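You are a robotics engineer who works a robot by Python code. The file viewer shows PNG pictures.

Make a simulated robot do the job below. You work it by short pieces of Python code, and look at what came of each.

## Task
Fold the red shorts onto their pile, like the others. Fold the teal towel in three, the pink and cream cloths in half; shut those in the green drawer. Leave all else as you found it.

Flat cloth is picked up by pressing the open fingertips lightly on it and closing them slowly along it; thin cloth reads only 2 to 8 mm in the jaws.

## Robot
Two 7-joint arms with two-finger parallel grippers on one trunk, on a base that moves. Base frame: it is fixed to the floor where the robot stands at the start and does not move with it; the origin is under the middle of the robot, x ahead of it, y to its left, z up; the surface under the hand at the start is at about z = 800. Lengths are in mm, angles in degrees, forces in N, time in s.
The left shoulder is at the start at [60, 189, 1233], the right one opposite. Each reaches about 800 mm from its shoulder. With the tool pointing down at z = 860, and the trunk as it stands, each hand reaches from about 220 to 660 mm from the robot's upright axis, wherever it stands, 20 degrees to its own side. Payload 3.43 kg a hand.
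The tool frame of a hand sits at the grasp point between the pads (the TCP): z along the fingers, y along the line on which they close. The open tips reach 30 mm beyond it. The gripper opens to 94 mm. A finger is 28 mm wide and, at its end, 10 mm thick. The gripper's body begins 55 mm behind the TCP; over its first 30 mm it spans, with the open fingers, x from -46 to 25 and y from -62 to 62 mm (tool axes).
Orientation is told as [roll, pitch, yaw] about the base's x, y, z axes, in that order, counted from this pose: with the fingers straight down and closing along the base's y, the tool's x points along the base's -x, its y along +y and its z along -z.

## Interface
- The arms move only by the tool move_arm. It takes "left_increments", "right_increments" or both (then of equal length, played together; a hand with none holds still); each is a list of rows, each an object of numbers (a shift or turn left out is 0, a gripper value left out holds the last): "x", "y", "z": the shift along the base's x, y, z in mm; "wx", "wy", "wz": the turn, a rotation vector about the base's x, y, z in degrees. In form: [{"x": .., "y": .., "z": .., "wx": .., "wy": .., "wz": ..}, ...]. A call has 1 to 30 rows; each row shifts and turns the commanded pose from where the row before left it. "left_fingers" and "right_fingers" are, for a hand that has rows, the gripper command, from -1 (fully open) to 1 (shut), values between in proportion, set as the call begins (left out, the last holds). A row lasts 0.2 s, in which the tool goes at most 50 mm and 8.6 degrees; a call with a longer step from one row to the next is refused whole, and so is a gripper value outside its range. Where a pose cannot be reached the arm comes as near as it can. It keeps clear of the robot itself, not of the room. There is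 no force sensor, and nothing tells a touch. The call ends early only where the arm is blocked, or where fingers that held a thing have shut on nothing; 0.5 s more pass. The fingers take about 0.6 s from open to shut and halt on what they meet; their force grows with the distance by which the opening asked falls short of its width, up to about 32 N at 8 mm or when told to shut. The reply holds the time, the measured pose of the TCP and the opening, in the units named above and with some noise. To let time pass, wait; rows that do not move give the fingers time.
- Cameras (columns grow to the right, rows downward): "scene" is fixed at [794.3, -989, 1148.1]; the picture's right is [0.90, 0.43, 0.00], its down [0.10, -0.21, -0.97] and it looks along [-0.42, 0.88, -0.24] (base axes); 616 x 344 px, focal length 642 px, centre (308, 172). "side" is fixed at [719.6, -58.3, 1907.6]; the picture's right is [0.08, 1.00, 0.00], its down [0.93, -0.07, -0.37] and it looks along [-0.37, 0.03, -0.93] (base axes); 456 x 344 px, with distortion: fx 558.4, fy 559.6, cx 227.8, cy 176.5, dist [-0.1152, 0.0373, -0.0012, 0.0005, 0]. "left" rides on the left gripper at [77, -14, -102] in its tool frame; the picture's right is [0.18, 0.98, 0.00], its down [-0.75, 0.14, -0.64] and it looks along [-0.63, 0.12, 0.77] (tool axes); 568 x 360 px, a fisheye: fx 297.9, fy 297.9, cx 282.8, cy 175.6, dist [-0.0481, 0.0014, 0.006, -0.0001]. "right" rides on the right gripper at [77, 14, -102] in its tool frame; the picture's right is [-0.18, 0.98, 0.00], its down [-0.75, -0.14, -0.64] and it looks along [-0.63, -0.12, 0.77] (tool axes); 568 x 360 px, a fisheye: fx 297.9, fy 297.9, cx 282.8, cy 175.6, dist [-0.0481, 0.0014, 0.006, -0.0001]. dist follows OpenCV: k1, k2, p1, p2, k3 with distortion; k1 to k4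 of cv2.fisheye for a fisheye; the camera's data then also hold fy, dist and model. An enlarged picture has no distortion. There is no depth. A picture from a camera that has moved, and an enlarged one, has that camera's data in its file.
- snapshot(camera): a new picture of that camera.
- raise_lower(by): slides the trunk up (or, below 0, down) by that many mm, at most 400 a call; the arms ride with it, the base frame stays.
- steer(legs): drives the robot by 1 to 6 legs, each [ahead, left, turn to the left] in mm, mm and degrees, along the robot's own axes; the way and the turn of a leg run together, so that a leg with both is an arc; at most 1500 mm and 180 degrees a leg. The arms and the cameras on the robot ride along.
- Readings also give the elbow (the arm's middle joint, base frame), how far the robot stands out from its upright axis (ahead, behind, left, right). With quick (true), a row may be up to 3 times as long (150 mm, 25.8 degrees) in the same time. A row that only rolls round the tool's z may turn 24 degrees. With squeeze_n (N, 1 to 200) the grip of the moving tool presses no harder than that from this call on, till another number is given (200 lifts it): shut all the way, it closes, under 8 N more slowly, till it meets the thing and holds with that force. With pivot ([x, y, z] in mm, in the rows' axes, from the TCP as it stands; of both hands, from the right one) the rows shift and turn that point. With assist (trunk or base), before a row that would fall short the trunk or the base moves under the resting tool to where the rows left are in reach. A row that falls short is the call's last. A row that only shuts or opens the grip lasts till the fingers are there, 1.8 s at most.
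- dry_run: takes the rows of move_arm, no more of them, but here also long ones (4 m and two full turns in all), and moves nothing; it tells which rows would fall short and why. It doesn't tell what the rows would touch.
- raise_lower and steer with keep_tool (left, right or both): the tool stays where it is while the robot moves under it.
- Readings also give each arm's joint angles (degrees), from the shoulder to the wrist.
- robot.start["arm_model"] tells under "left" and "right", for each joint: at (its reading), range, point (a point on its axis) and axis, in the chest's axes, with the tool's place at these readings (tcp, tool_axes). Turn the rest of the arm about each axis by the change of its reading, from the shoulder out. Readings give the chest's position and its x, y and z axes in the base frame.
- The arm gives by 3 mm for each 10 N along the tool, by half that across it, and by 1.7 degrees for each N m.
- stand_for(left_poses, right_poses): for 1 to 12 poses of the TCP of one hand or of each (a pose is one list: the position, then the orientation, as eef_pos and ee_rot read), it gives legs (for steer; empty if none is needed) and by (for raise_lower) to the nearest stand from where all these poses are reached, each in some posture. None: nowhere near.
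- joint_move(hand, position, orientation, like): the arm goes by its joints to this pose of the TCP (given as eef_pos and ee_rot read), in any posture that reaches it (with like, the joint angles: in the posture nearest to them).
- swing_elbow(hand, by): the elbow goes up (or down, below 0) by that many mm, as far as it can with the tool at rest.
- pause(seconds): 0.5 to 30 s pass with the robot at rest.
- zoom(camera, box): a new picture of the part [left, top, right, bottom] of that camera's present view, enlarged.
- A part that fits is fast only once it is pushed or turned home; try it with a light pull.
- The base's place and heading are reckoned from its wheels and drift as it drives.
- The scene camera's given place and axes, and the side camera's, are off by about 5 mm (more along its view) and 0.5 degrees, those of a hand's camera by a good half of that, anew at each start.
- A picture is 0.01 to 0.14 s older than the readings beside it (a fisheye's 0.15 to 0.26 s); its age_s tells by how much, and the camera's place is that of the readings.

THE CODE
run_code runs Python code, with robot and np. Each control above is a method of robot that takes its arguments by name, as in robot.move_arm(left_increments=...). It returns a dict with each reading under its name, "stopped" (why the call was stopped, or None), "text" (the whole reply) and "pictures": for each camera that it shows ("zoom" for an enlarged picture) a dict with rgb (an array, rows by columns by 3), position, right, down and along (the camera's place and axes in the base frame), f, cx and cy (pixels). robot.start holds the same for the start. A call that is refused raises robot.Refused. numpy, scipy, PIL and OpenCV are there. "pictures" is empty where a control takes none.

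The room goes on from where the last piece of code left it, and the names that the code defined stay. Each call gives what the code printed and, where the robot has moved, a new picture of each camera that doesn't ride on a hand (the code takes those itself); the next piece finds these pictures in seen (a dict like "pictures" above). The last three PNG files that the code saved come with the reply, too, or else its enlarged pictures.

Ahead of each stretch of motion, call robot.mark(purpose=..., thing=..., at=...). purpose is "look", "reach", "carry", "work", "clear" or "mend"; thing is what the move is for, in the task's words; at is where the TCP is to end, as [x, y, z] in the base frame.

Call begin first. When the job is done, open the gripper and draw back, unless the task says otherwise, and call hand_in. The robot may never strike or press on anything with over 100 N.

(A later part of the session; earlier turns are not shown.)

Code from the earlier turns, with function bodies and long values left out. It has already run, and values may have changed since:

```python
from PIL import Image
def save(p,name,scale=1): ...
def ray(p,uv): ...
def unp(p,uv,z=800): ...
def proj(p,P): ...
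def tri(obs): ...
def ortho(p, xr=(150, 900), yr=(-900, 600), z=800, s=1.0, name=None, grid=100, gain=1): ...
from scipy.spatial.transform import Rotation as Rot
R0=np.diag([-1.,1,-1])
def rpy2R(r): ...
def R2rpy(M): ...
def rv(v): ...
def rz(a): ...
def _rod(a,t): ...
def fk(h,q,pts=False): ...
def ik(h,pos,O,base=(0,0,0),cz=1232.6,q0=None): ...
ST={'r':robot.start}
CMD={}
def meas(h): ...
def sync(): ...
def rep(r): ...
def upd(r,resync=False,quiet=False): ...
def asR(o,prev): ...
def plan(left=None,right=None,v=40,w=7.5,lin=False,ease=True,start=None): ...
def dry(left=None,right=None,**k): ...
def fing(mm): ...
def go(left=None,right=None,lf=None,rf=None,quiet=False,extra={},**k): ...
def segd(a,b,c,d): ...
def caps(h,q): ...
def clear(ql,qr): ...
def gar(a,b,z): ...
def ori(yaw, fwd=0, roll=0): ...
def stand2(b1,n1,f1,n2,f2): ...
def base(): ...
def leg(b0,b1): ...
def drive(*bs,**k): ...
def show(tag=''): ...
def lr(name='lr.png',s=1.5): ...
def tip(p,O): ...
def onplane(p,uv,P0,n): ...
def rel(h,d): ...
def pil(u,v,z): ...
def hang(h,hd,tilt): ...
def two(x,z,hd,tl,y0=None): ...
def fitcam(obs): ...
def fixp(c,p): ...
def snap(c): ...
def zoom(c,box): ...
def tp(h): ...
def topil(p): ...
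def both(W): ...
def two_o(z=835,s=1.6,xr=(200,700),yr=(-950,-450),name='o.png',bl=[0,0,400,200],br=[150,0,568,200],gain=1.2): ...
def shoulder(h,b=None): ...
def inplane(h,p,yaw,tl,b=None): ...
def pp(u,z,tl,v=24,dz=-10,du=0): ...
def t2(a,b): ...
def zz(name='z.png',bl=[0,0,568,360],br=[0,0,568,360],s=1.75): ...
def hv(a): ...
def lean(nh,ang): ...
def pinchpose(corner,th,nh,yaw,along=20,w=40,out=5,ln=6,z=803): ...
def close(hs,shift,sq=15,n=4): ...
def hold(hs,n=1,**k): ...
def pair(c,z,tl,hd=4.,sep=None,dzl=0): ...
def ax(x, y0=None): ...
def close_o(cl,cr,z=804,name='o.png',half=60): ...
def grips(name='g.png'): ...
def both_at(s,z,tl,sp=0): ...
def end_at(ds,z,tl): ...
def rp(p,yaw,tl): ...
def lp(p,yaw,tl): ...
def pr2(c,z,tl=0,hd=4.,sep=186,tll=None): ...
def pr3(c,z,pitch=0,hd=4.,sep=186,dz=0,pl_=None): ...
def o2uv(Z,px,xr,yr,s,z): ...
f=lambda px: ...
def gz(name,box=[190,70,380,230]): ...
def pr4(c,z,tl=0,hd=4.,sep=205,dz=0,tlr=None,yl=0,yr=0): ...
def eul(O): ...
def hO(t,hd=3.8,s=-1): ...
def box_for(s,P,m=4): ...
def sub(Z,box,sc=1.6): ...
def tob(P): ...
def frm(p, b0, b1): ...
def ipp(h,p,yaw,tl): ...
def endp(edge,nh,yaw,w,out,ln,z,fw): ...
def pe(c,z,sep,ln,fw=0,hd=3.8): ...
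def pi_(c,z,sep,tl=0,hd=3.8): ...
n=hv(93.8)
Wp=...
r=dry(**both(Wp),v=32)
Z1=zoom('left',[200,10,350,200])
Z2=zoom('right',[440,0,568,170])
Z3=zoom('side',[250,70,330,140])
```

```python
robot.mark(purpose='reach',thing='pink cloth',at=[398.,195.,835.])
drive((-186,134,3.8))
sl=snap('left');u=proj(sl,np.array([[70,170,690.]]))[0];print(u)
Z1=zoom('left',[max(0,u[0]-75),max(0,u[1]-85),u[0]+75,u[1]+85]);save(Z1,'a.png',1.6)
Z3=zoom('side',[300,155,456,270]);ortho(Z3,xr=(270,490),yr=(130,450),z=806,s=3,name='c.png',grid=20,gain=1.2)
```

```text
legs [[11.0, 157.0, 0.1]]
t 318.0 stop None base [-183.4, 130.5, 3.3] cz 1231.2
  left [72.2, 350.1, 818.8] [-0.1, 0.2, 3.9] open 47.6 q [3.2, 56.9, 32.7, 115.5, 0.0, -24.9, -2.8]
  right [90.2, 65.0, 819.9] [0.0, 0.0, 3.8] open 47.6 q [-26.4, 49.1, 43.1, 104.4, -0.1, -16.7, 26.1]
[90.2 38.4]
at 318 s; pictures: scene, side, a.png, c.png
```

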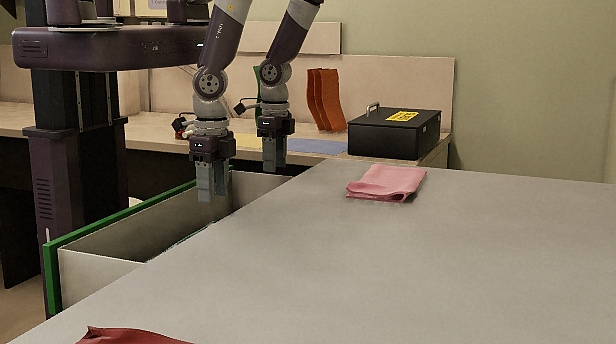

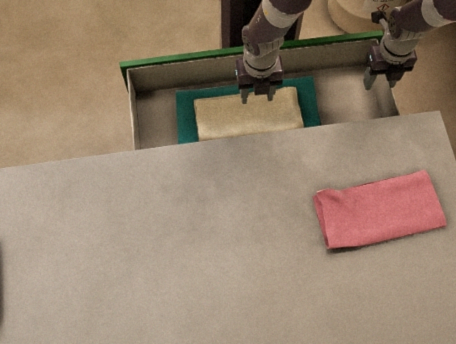

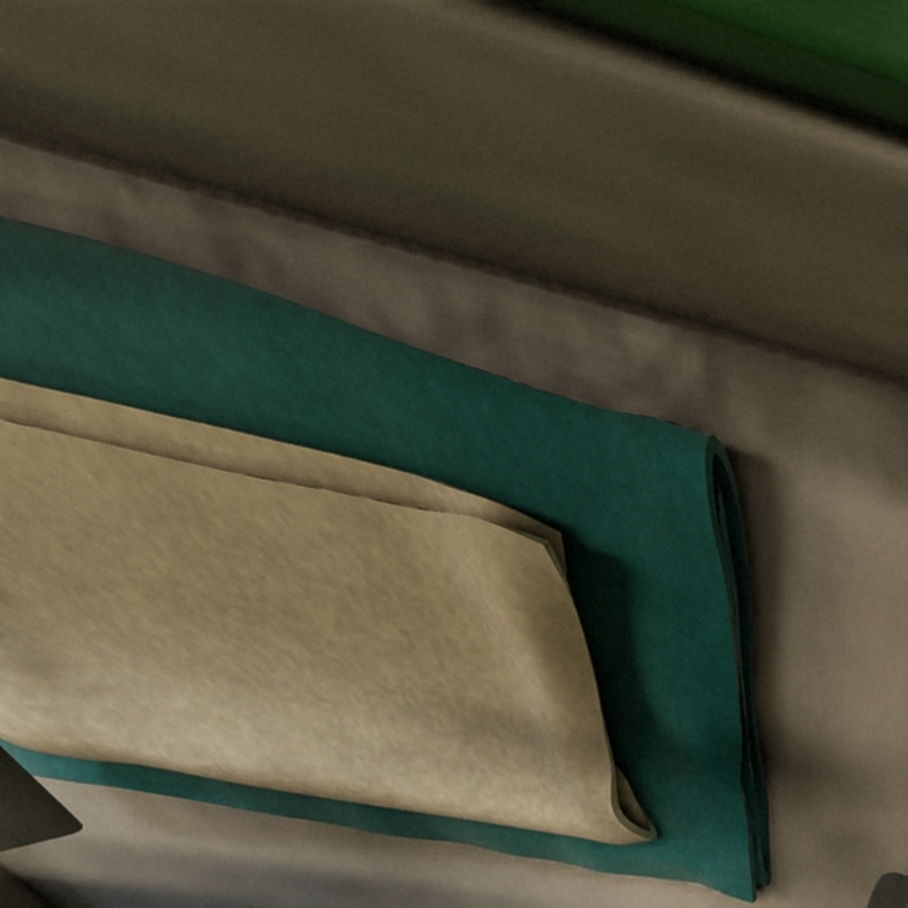

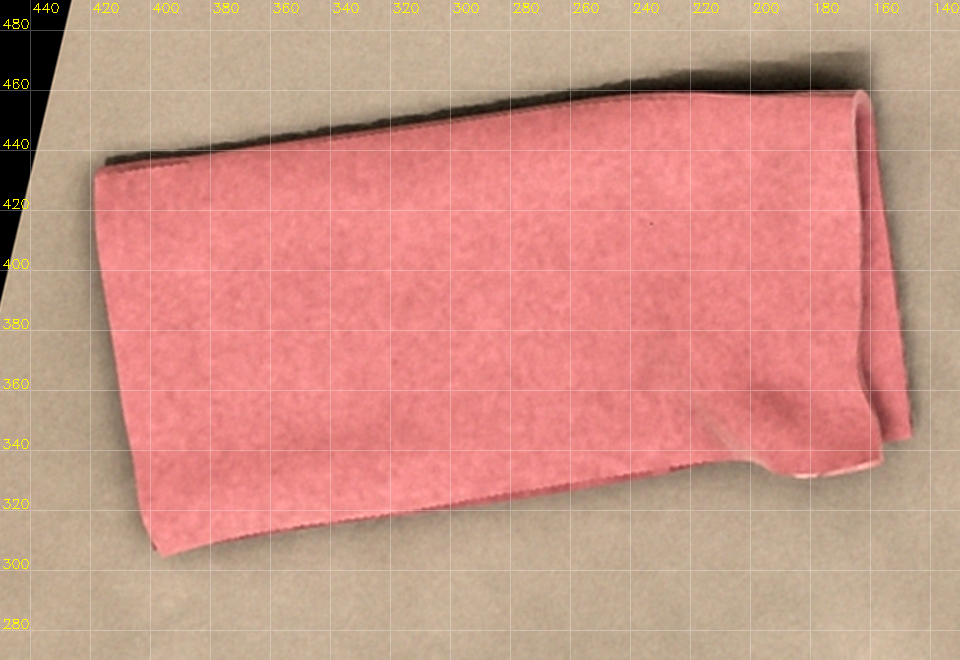

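```python
pL,OL=endp([366,414],-81,9,52,5,6,803,1);pR,OR=endp([402,163],97,7,56,5,6,803,4)
Wp=[(lp([82,355,838],4,0),rp([110,75,838],4,0)),(lp([180,372,868],6,0),rp([215,120,868],5,0)),(lp([290,386,874],8,0),rp([325,162,874],6,2)),(tip(pL+[0,0,55],OL),tip(pR+[0,0,55],OR))]
r=dry(**both(Wp+[(tip(pL,OL),tip(pR,OR))]))
if 'every row' in r['text']:
    go(**both(Wp),lf=52,rf=56)
    ZL=zoom('left',[130,0,440,240]);ZR=zoom('right',[130,0,440,240])
    a=ortho(ZL,xr=(280,460),yr=(310,470),z=806,s=4.4,grid=20,gain=1.1);b=ortho(ZR,xr=(310,490),yr=(100,260),z=806,s=4.4,grid=20,gain=1.1)
    Image.fromarray(np.hstack([a,b])).save('o.png')
```

```text
12 rows: every row is in reach
t 320.7 stop None base [-183.4, 130.4, 3.3] cz 1231.3
  left [368.5, 394.6, 887.7] [-5.9, -0.9, 8.9] open 51.8 q [6.8, 71.9, 3.0, 68.2, 9.9, 36.5, -9.4]
  right [398.0, 181.1, 887.9] [6.0, -3.9, 6.5] open 55.7 q [-19.5, 77.4, 6.0, 49.1, 6.8, 42.1, 11.3]
at 321 s; pictures: scene, side, o.png
```

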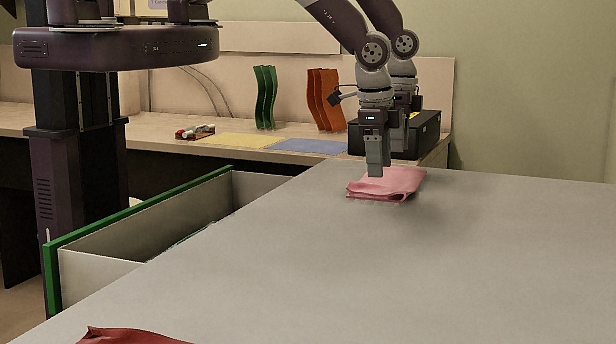

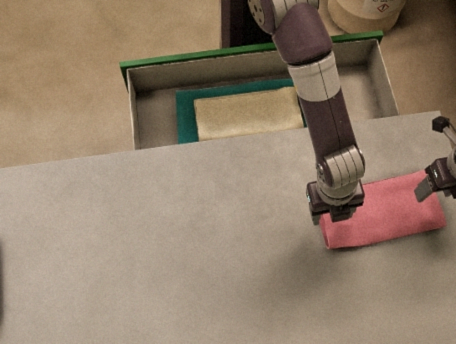

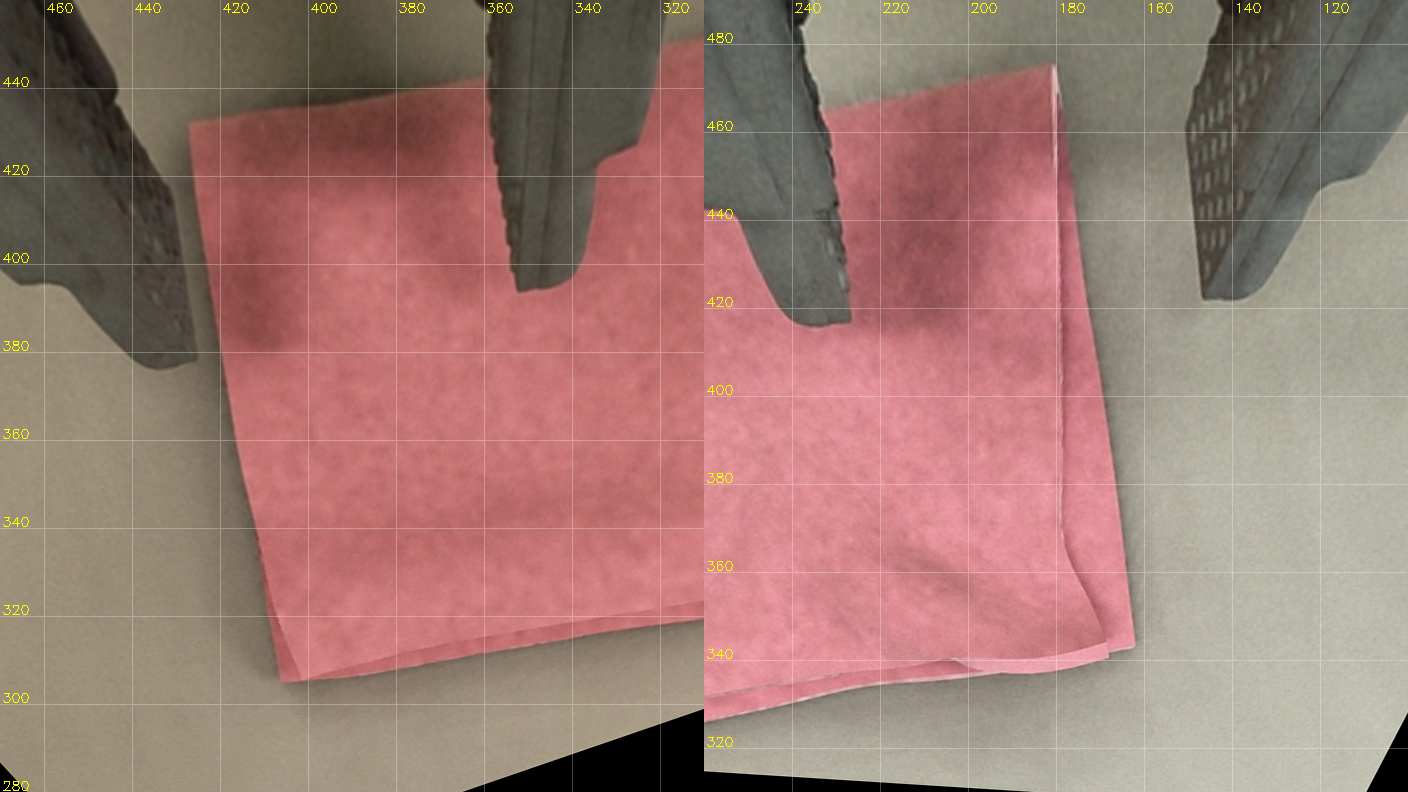

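```python
pL,OL=endp([367,417.5],-80.5,9.5,52,5,6,801.6,1);pR,OR=endp([404,170],97.5,7.5,56,5,5.5,801.7,4)
Wp=[(tip(pL+[0,0,25],OL),tip(pR+[0,0,25],OR)),(tip(pL,OL),tip(pR,OR))]
go(**both(Wp),v=18,quiet=True);show('down');print(tp('left'),tp('right'))
gz('a.png',[150,40,420,250])
pL2=pL+13*hv(-80.5)+[0,0,0.3];pR2=pR+14*hv(97.5)
OL2=lean(-80.5,10)@ori(9.5,1);OR2=lean(97.5,10)@ori(7.5,4)
go(left=[tip(pL2,OL2)],right=[tip(pR2,OR2)],lf=0,rf=0,v=4.2,w=1.55,ease=False,extra=dict(squeeze_n=28),quiet=True);show('closed');print(tp('left'),tp('right'))
if min(ST['r']['left_opening'],ST['r']['right_opening'])>7:
    robot.mark(purpose='carry',thing='pink cloth',at=[85.,-40.,727.])
    Wp=[(tip(pL2+[-2,1,28],OL2),tip(pR2+[-2,-1,28],OR2)),(tip(pL2+[-32,-22,72],lean(-82,6)@ori(8,1)),tip(pR2+[-36,-27,72],lean(97,6)@ori(7,3)))]
    go(**both(Wp),lf=0,rf=0,v=22,extra=dict(squeeze_n=200))
gz('c.png',[100,0,470,260])
Zt=zoom('scene',[290,100,460,220]);save(Zt,'b.png',1.8)
```

```text
down l: cmd [369.4 399.8 831.4] meas [370.3, 398.7, 838.4] rot [-5.4, -1.2, 9.4] op 51.5 | r: cmd [399.3 189.7 831.5] meas [399.3, 188.9, 835.1] rot [5.4, -4.0, 7.1] op 55.7 |
[371.4 396.  808.5] [401.  192.  805.3]
closed l: cmd [371.2 389.  831.4] meas [373.2, 388.4, 837.9] rot [-9.8, -1.3, 9.7] op 10.4 | r: cmd [397.8 201.3 831.2] meas [399.0, 201.3, 835.4] rot [10.4, -4.2, 6.9] op 13.4 |
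[374.7 383.5 808.3] [400.5 206.9 806. ]
t 325.4 stop None base [-183.4, 130.3, 3.3] cz 1231.2
  left [339.8, 362.8, 903.9] [-6.3, -1.0, 8.2] open 5.0 q [3.9, 62.6, 8.0, 78.7, 12.6, 30.1, -10.0]
  right [362.4, 176.2, 904.1] [6.4, -3.1, 7.0] open 10.4 q [-20.3, 65.8, 12.9, 61.4, 9.0, 35.4, 9.4]
at 326 s; pictures: scene, side, a.png, c.png, b.png
```

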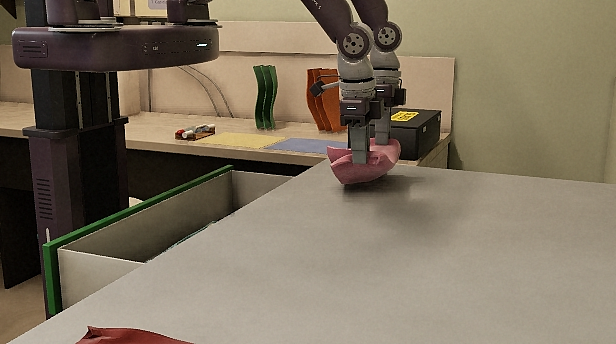

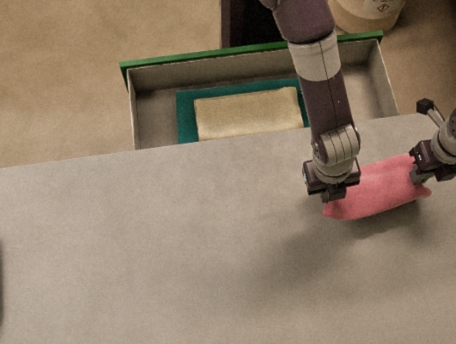

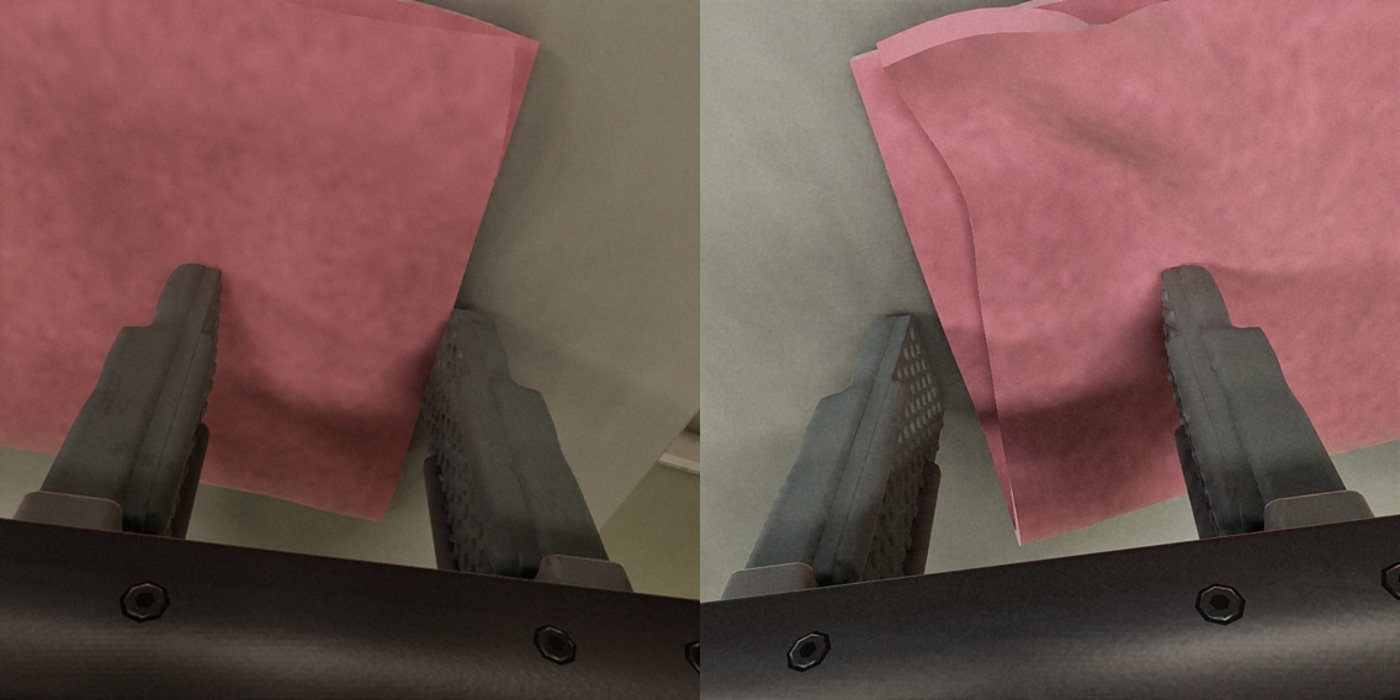

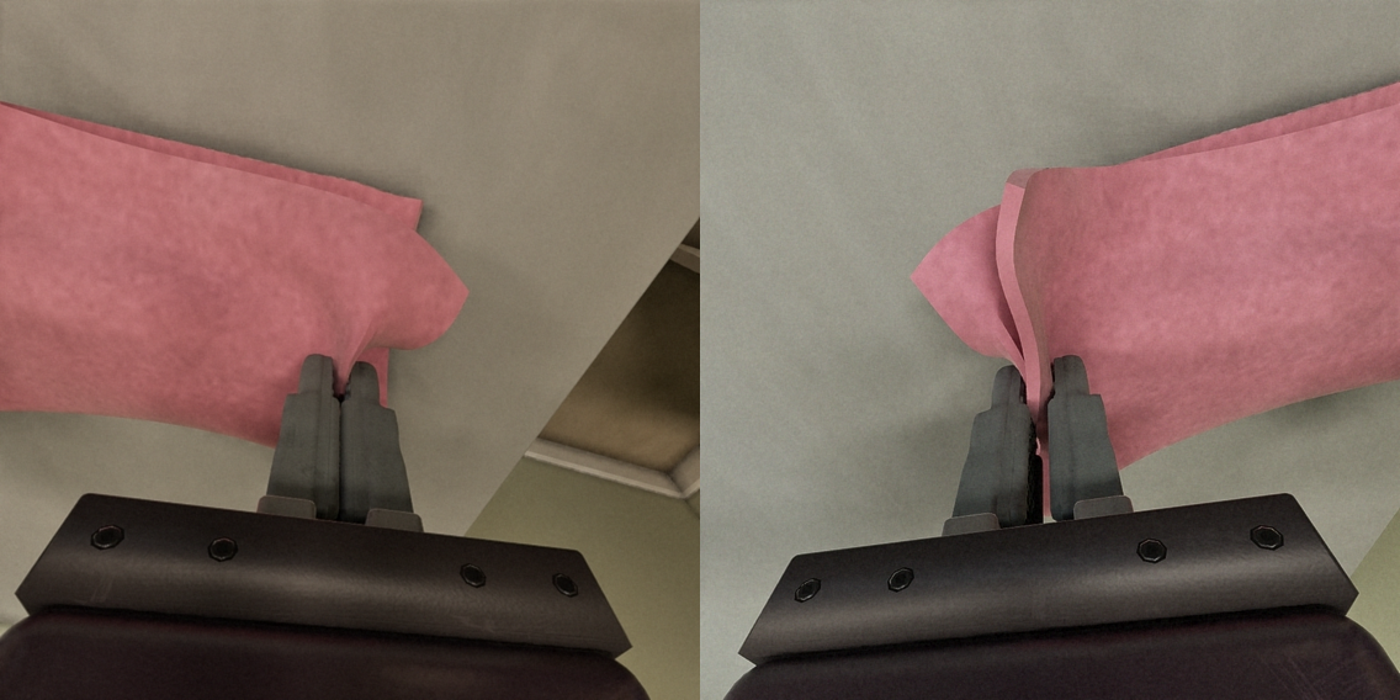

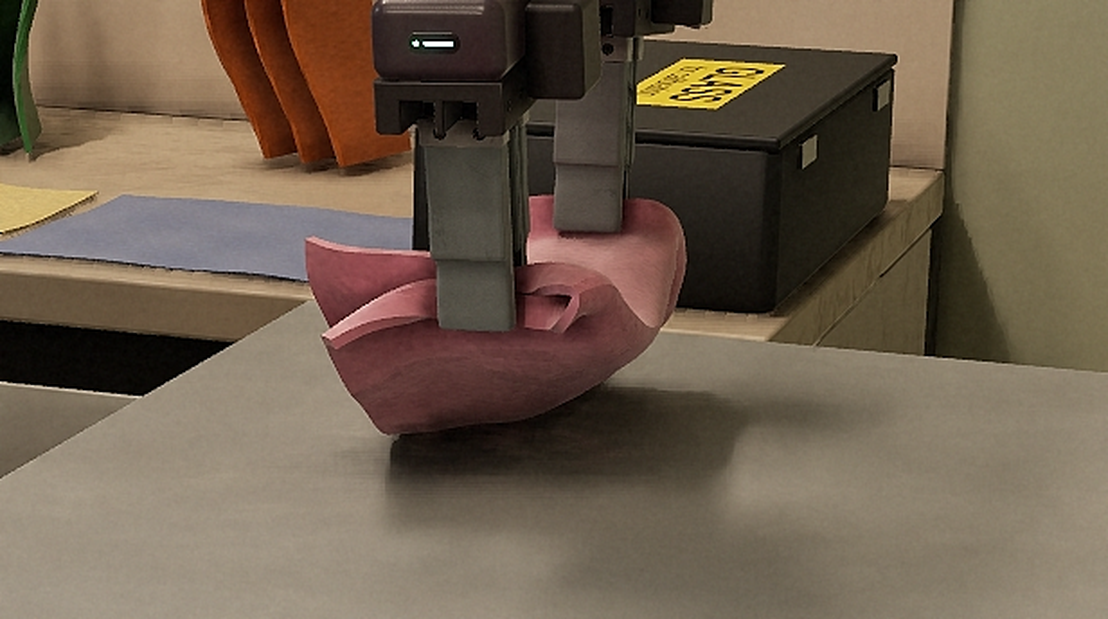

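```python
robot.mark(purpose='mend',thing='pink cloth',at=[352.,365.,840.])
tl_,tr_=tp('left'),tp('right');OLc,ORc=CMD['left'][1],CMD['right'][1]
tl_=CMD['left'][0]+30*OLc[:,2];tr_=CMD['right'][0]+30*ORc[:,2]
a1=np.r_[tl_[:2]+12*hv(8)[:2],838];b1=np.r_[tr_[:2]+12*hv(8)[:2],838]
a2=np.r_[tl_[:2]+18*hv(8)[:2],812];b2=np.r_[tr_[:2]+18*hv(8)[:2],811]
go(left=[tip(a1,OLc),tip(a2,OLc)],right=[tip(b1,ORc),tip(b2,ORc)],v=20,quiet=True)
m=hv(98)
go(left=[rel('left',9*m+[0,0,1]),rel('left',22*m+[0,0,2])],lf=56,v=8,ease=False,quiet=True)
go(left=[rel('left',16*m+[0,0,3]),rel('left',14*m+[0,0,26])],v=18)
ZL=zoom('left',[130,0,440,240])
a=ortho(ZL,xr=(270,450),yr=(290,450),z=805,s=4.4,grid=20,gain=1.1);Image.fromarray(a).save('o.png')
gz('c.png',[100,0,470,260])
Zt=zoom('scene',[290,120,460,220]);save(Zt,'b.png',1.8);print(tp('left'))
```

```text
t 329.5 stop None base [-183.4, 130.3, 3.3] cz 1231.2
  left [352.2, 402.3, 870.1] [-6.0, -1.3, 8.2] open 55.7 q [8.1, 70.7, 7.0, 69.5, 11.4, 32.2, -13.0]
  right [379.5, 178.3, 840.6] [6.2, -2.9, 6.9] open 10.1 q [-19.8, 81.6, 8.3, 47.1, 8.2, 38.6, 9.9]
[353.3 399.3 840.3]
at 329 s; pictures: scene, side, o.png, c.png, b.png
```

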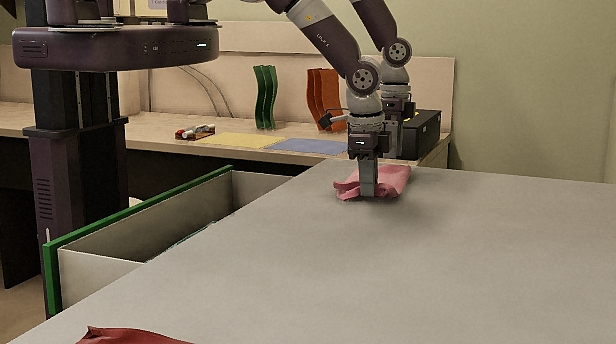

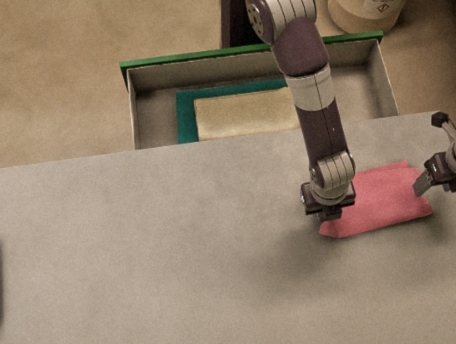

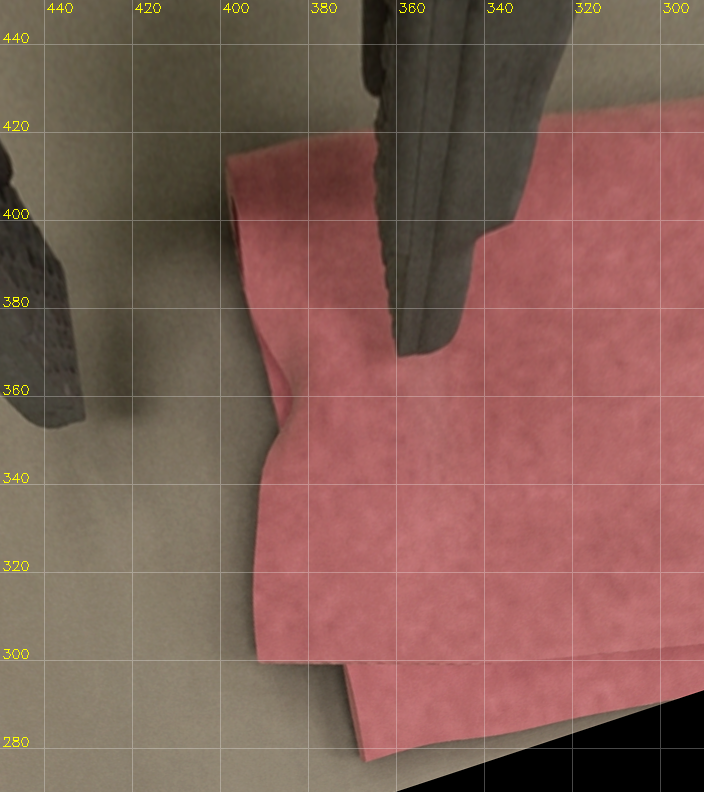

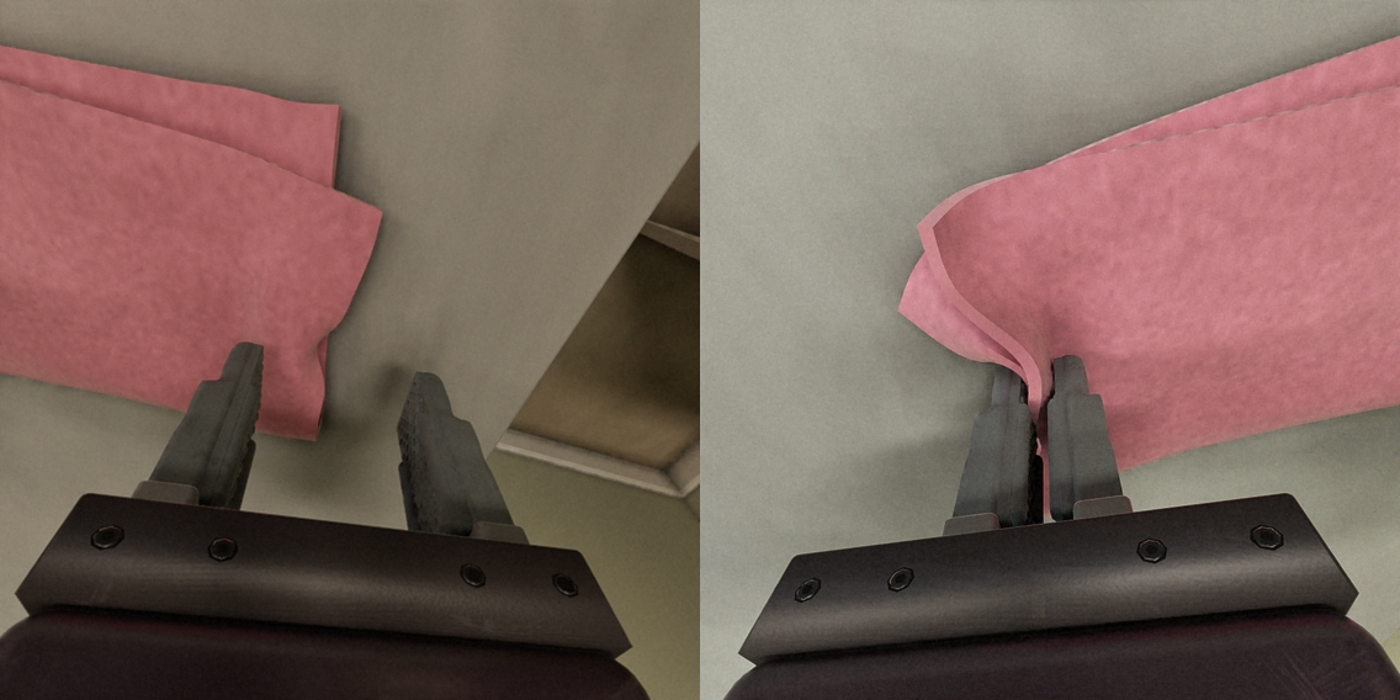

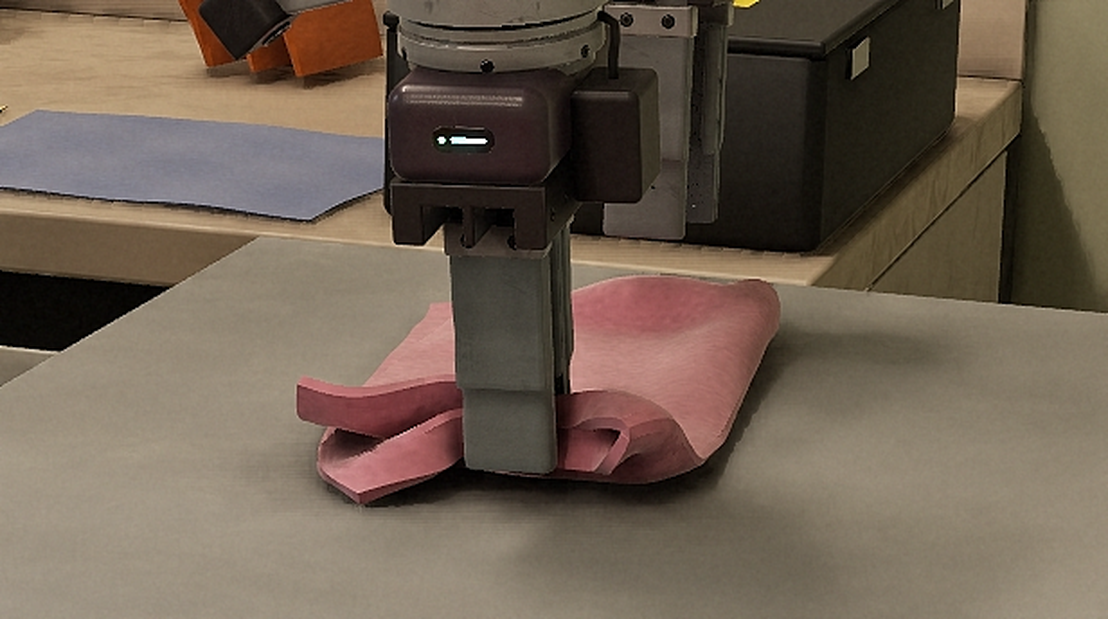

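```python
pL,OL=endp([360,401],-79,11,56,0,5,803.0,1)
robot.mark(purpose='mend',thing='pink cloth',at=[345.,368.,834.])
go(left=[tip(pL+[0,0,18],OL),tip(pL,OL)],v=16,quiet=True);show('down');print(tp('left'))
ZL=zoom('left',[130,0,440,240]);a=ortho(ZL,xr=(260,440),yr=(290,450),z=805,s=4.4,grid=20,gain=1.1)
pLb=pL+np.array([-21,-8,0])
go(left=[tip(pLb,OL)],v=6,ease=False,quiet=True);show('slid');print(tp('left'))
ZL=zoom('left',[130,0,440,240]);b_=ortho(ZL,xr=(260,440),yr=(290,450),z=805,s=4.4,grid=20,gain=1.1)
Image.fromarray(np.hstack([a,b_])).save('o.png')
gz('c.png',[100,0,470,260])
```

```text
down l: cmd [364.3 376.  832.9] meas [364.7, 374.3, 835.3] rot [-5.0, -1.2, 10.9] op 55.7 | r: cmd [379.8 178.9 840.8] meas [379.1, 178.1, 841.0] rot [6.2, -3.0, 6.9] op 10.1 |
[365.8 371.9 805.4]
slid l: cmd [343.3 368.  832.9] meas [345.0, 366.8, 835.0] rot [-5.1, -1.4, 11.1] op 55.7 | r: cmd [379.8 178.9 840.8] meas [379.4, 178.2, 840.6] rot [6.2, -2.9, 6.9] op 10.1 |
[346.2 364.3 805.1]
at 332 s; pictures: scene, side, o.png, c.png
```

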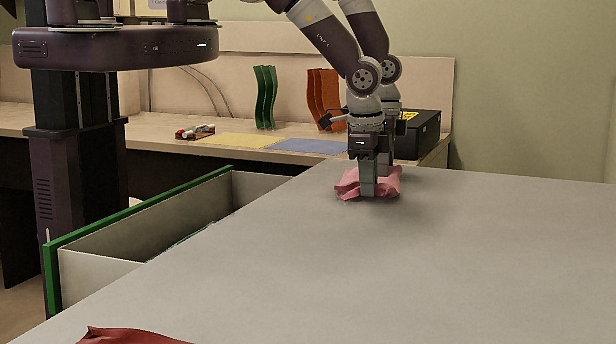

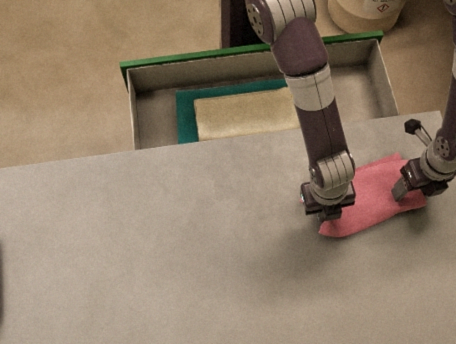

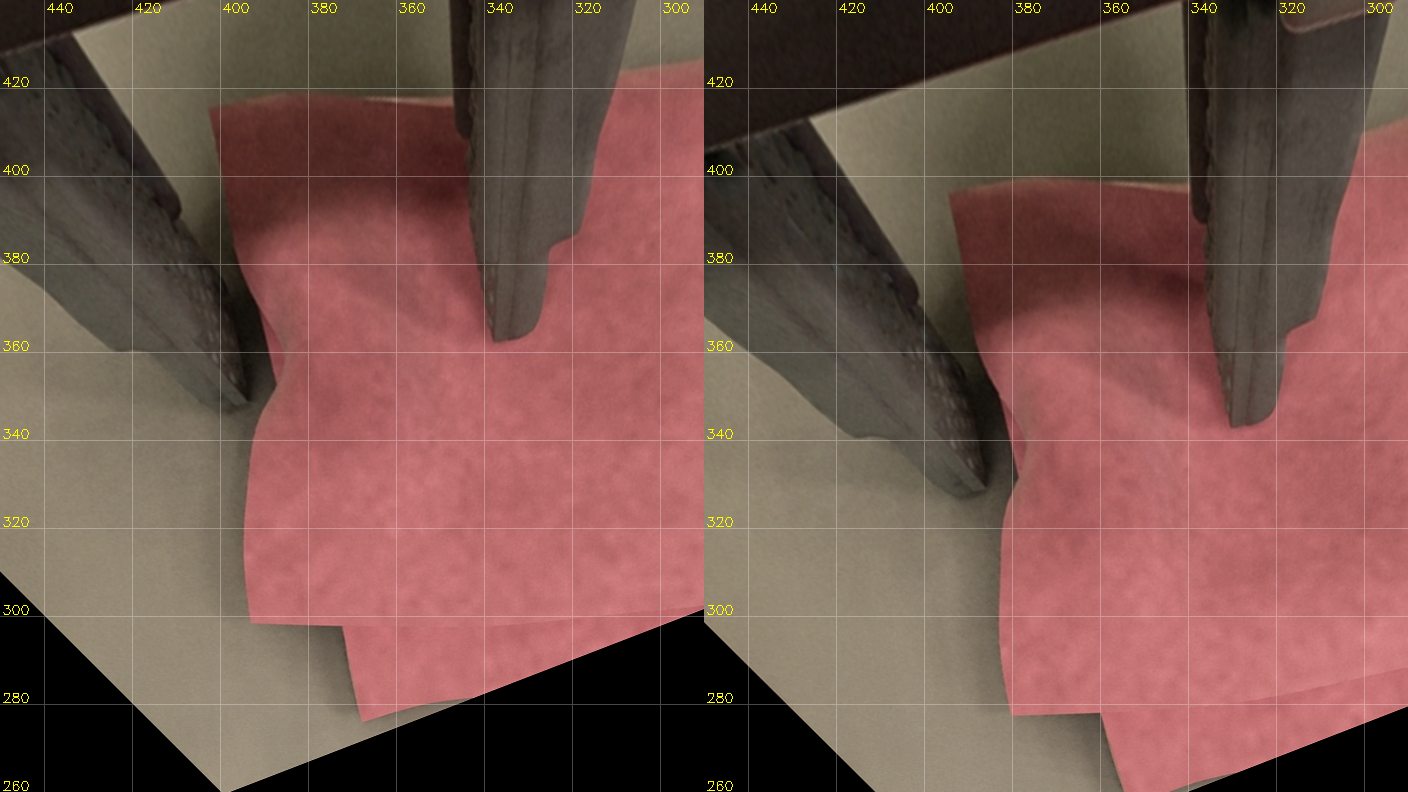

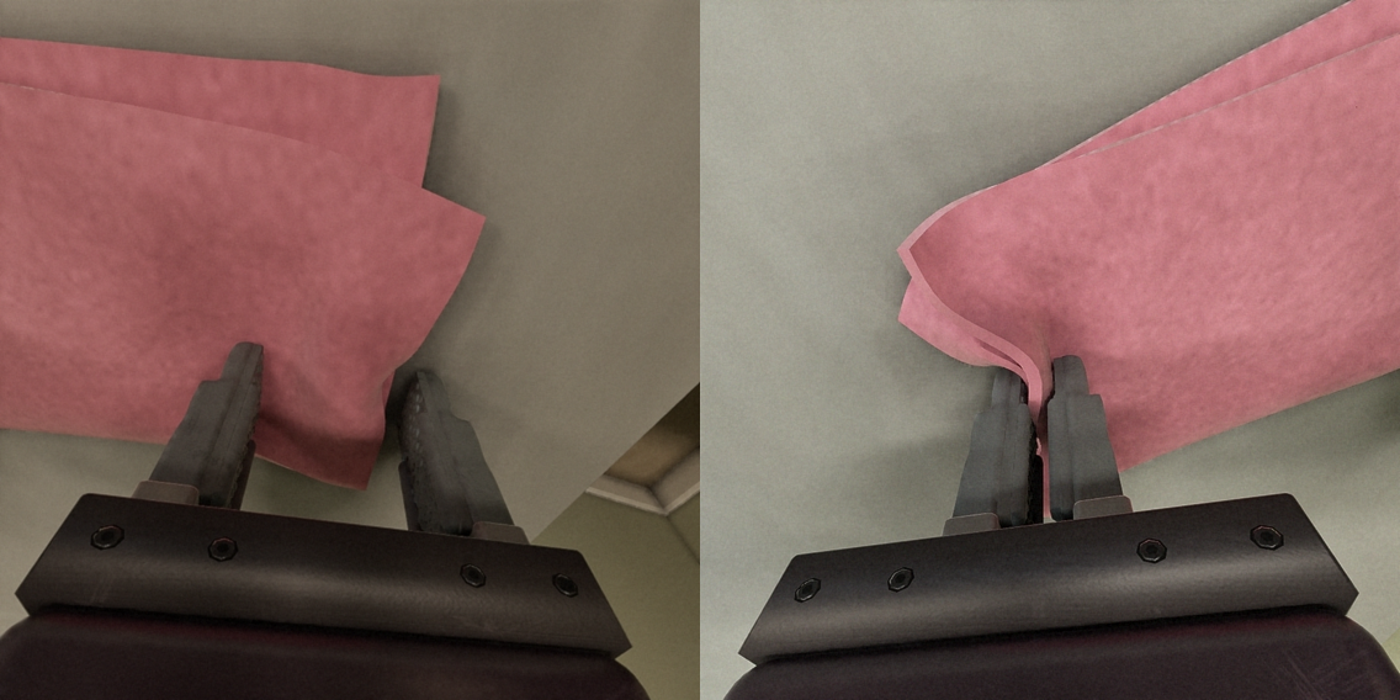

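```python
ZL=zoom('left',[100,0,470,260]);k=700/ZL['rgb'].shape[1]
pn,On=meas('left')
if np.ndim(On)==1: On=Rot.from_euler('xyz',On,degrees=True).as_matrix()@R0
po=np.array([339.8,362.8,903.9]);Oo=Rot.from_euler('xyz',[-6.3,-1.0,8.2],degrees=True).as_matrix()@R0
M=Oo@On.T
Zo=dict(ZL);Zo['position']=po+M@(np.array(ZL['position'])-pn)
for key in ('right','down','along'): Zo[key]=M@np.array(ZL[key])
print('hanging corner then',unp(Zo,np.array([[421,201]])/k,804),'top corner',unp(Zo,np.array([[468,293]])/k,872))
print('now bottom corner',unp(ZL,np.array([[439,75]])/k,804),'top corner',unp(ZL,np.array([[485,217]])/k,809),'crease end',unp(ZL,np.array([[364,489]])/k,812))
Zb=zoom('side',[300,135,456,260]);ortho(Zb,xr=(230,470),yr=(120,420),z=806,s=3,name='c.png',grid=20,gain=1.2)
Zt=zoom('scene',[320,140,420,210]);save(Zt,'b.png',1.8)
```

```text
hanging corner then [283.2 366.9 804. ] top corner [293.8 385.8 872. ]
now bottom corner [256.5 353.1 804. ] top corner [277.3 379.1 809. ] crease end [388.7 391.3 812. ]
at 332 s; pictures: c.png, b.png
```

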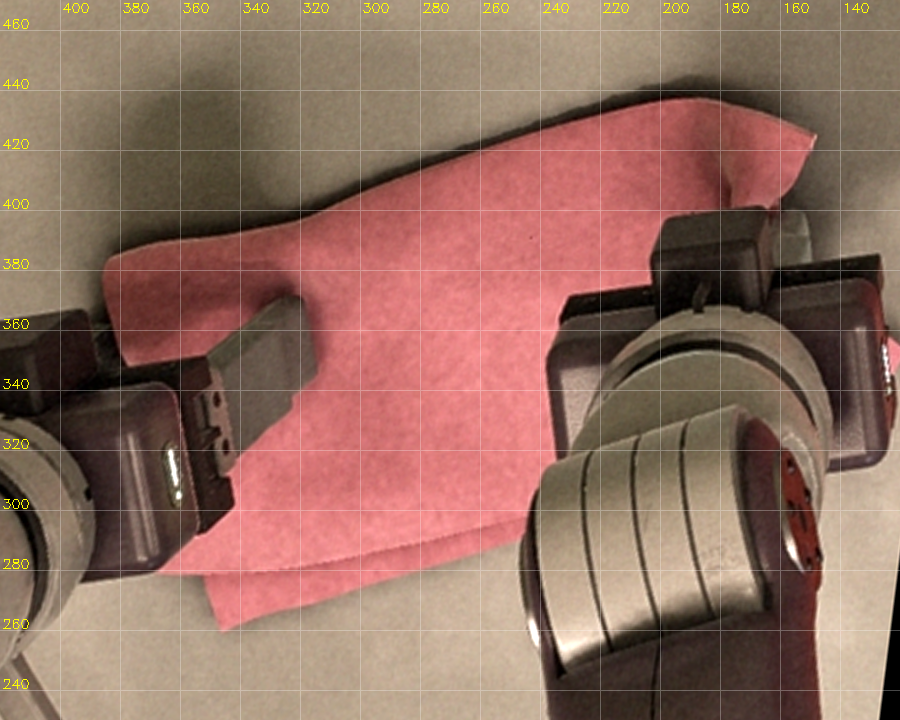

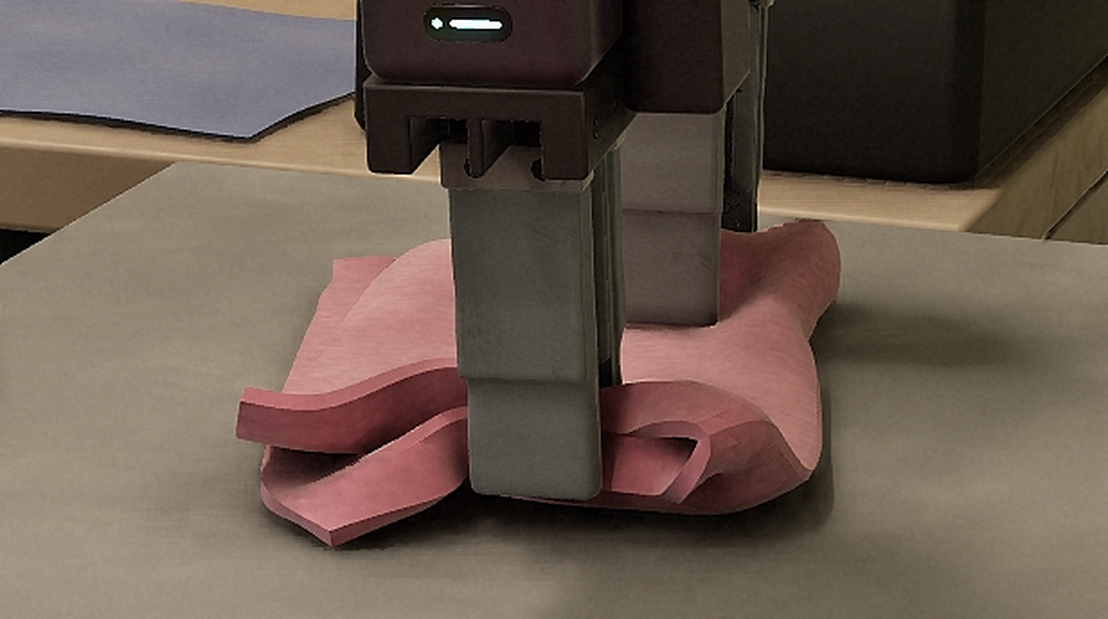

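```python
I=pLb+28*hv(-79)
pT=I-28*hv(-79);pT[2]=804.2;OT=lean(-79,2)@ori(11,1)
go(left=[tip(pT,OT)],v=6,w=3.2,ease=False,quiet=True);print(tp('left'))
close(['left'],{'left':20*hv(-79)},n=3,sq=25);print(tp('left'))
gz('c.png',[100,0,470,260])
```

```text
[345.5 364.1 806.4]
closed l: cmd [347.4 346.8 834.2] meas [347.8, 344.9, 837.1] rot [-2.2, -1.1, 11.1] op 16.5 | r: cmd [379.8 178.9 840.8] meas [379.1, 178.0, 840.9] rot [6.2, -3.0, 6.9] op 10.1 |
[348.6 343.9 807.1]
at 334 s; pictures: scene, side, c.png
```

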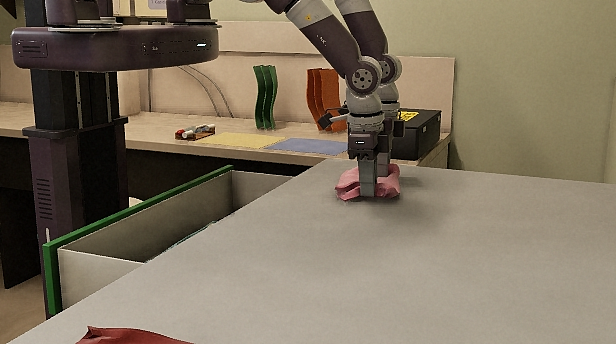

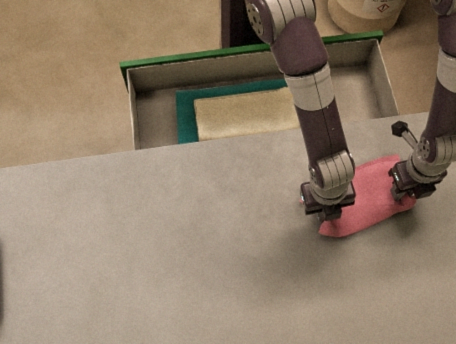

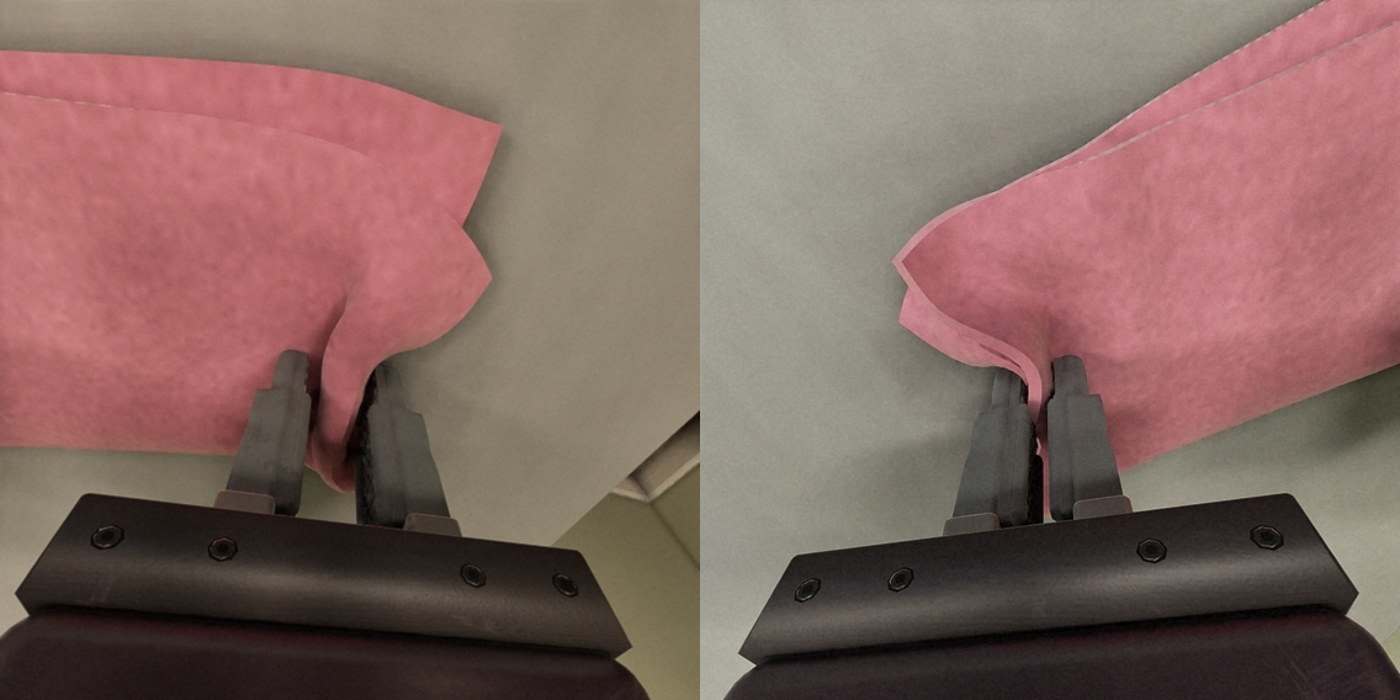

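```python
m=hv(101)
robot.mark(purpose='mend',thing='pink cloth',at=[290.,368.,833.])
go(left=[rel('left',8*m+[0,0,6]),rel('left',18*m+[0,0,8])],lf=48,v=8,ease=False,quiet=True)
OT=lean(-86,3)@ori(4,0)
go(left=[rel('left',26*m+[0,0,2]),rel('left',28*m+[-12,0,22]),tip([296,376,842],OT)],v=18)
ZL=zoom('left',[130,0,440,240]);ortho(ZL,xr=(240,420),yr=(280,440),z=806,s=5,grid=20,gain=1.15,name='o.png')
gz('c.png',[100,0,470,260])
Zt=zoom('scene',[320,140,420,210]);save(Zt,'b.png',1.8)
```

```text
t 336.3 stop None base [-183.4, 130.3, 3.3] cz 1231.2
  left [295.3, 376.8, 872.8] [-2.8, -0.3, 3.9] open 48.4 q [4.8, 60.3, 14.6, 83.6, 7.7, 21.5, -11.5]
  right [379.5, 178.1, 840.7] [6.2, -2.9, 6.9] open 10.1 q [-19.8, 81.6, 8.3, 47.1, 8.2, 38.6, 9.9]
at 336 s; pictures: scene, side, o.png, c.png, b.png
```

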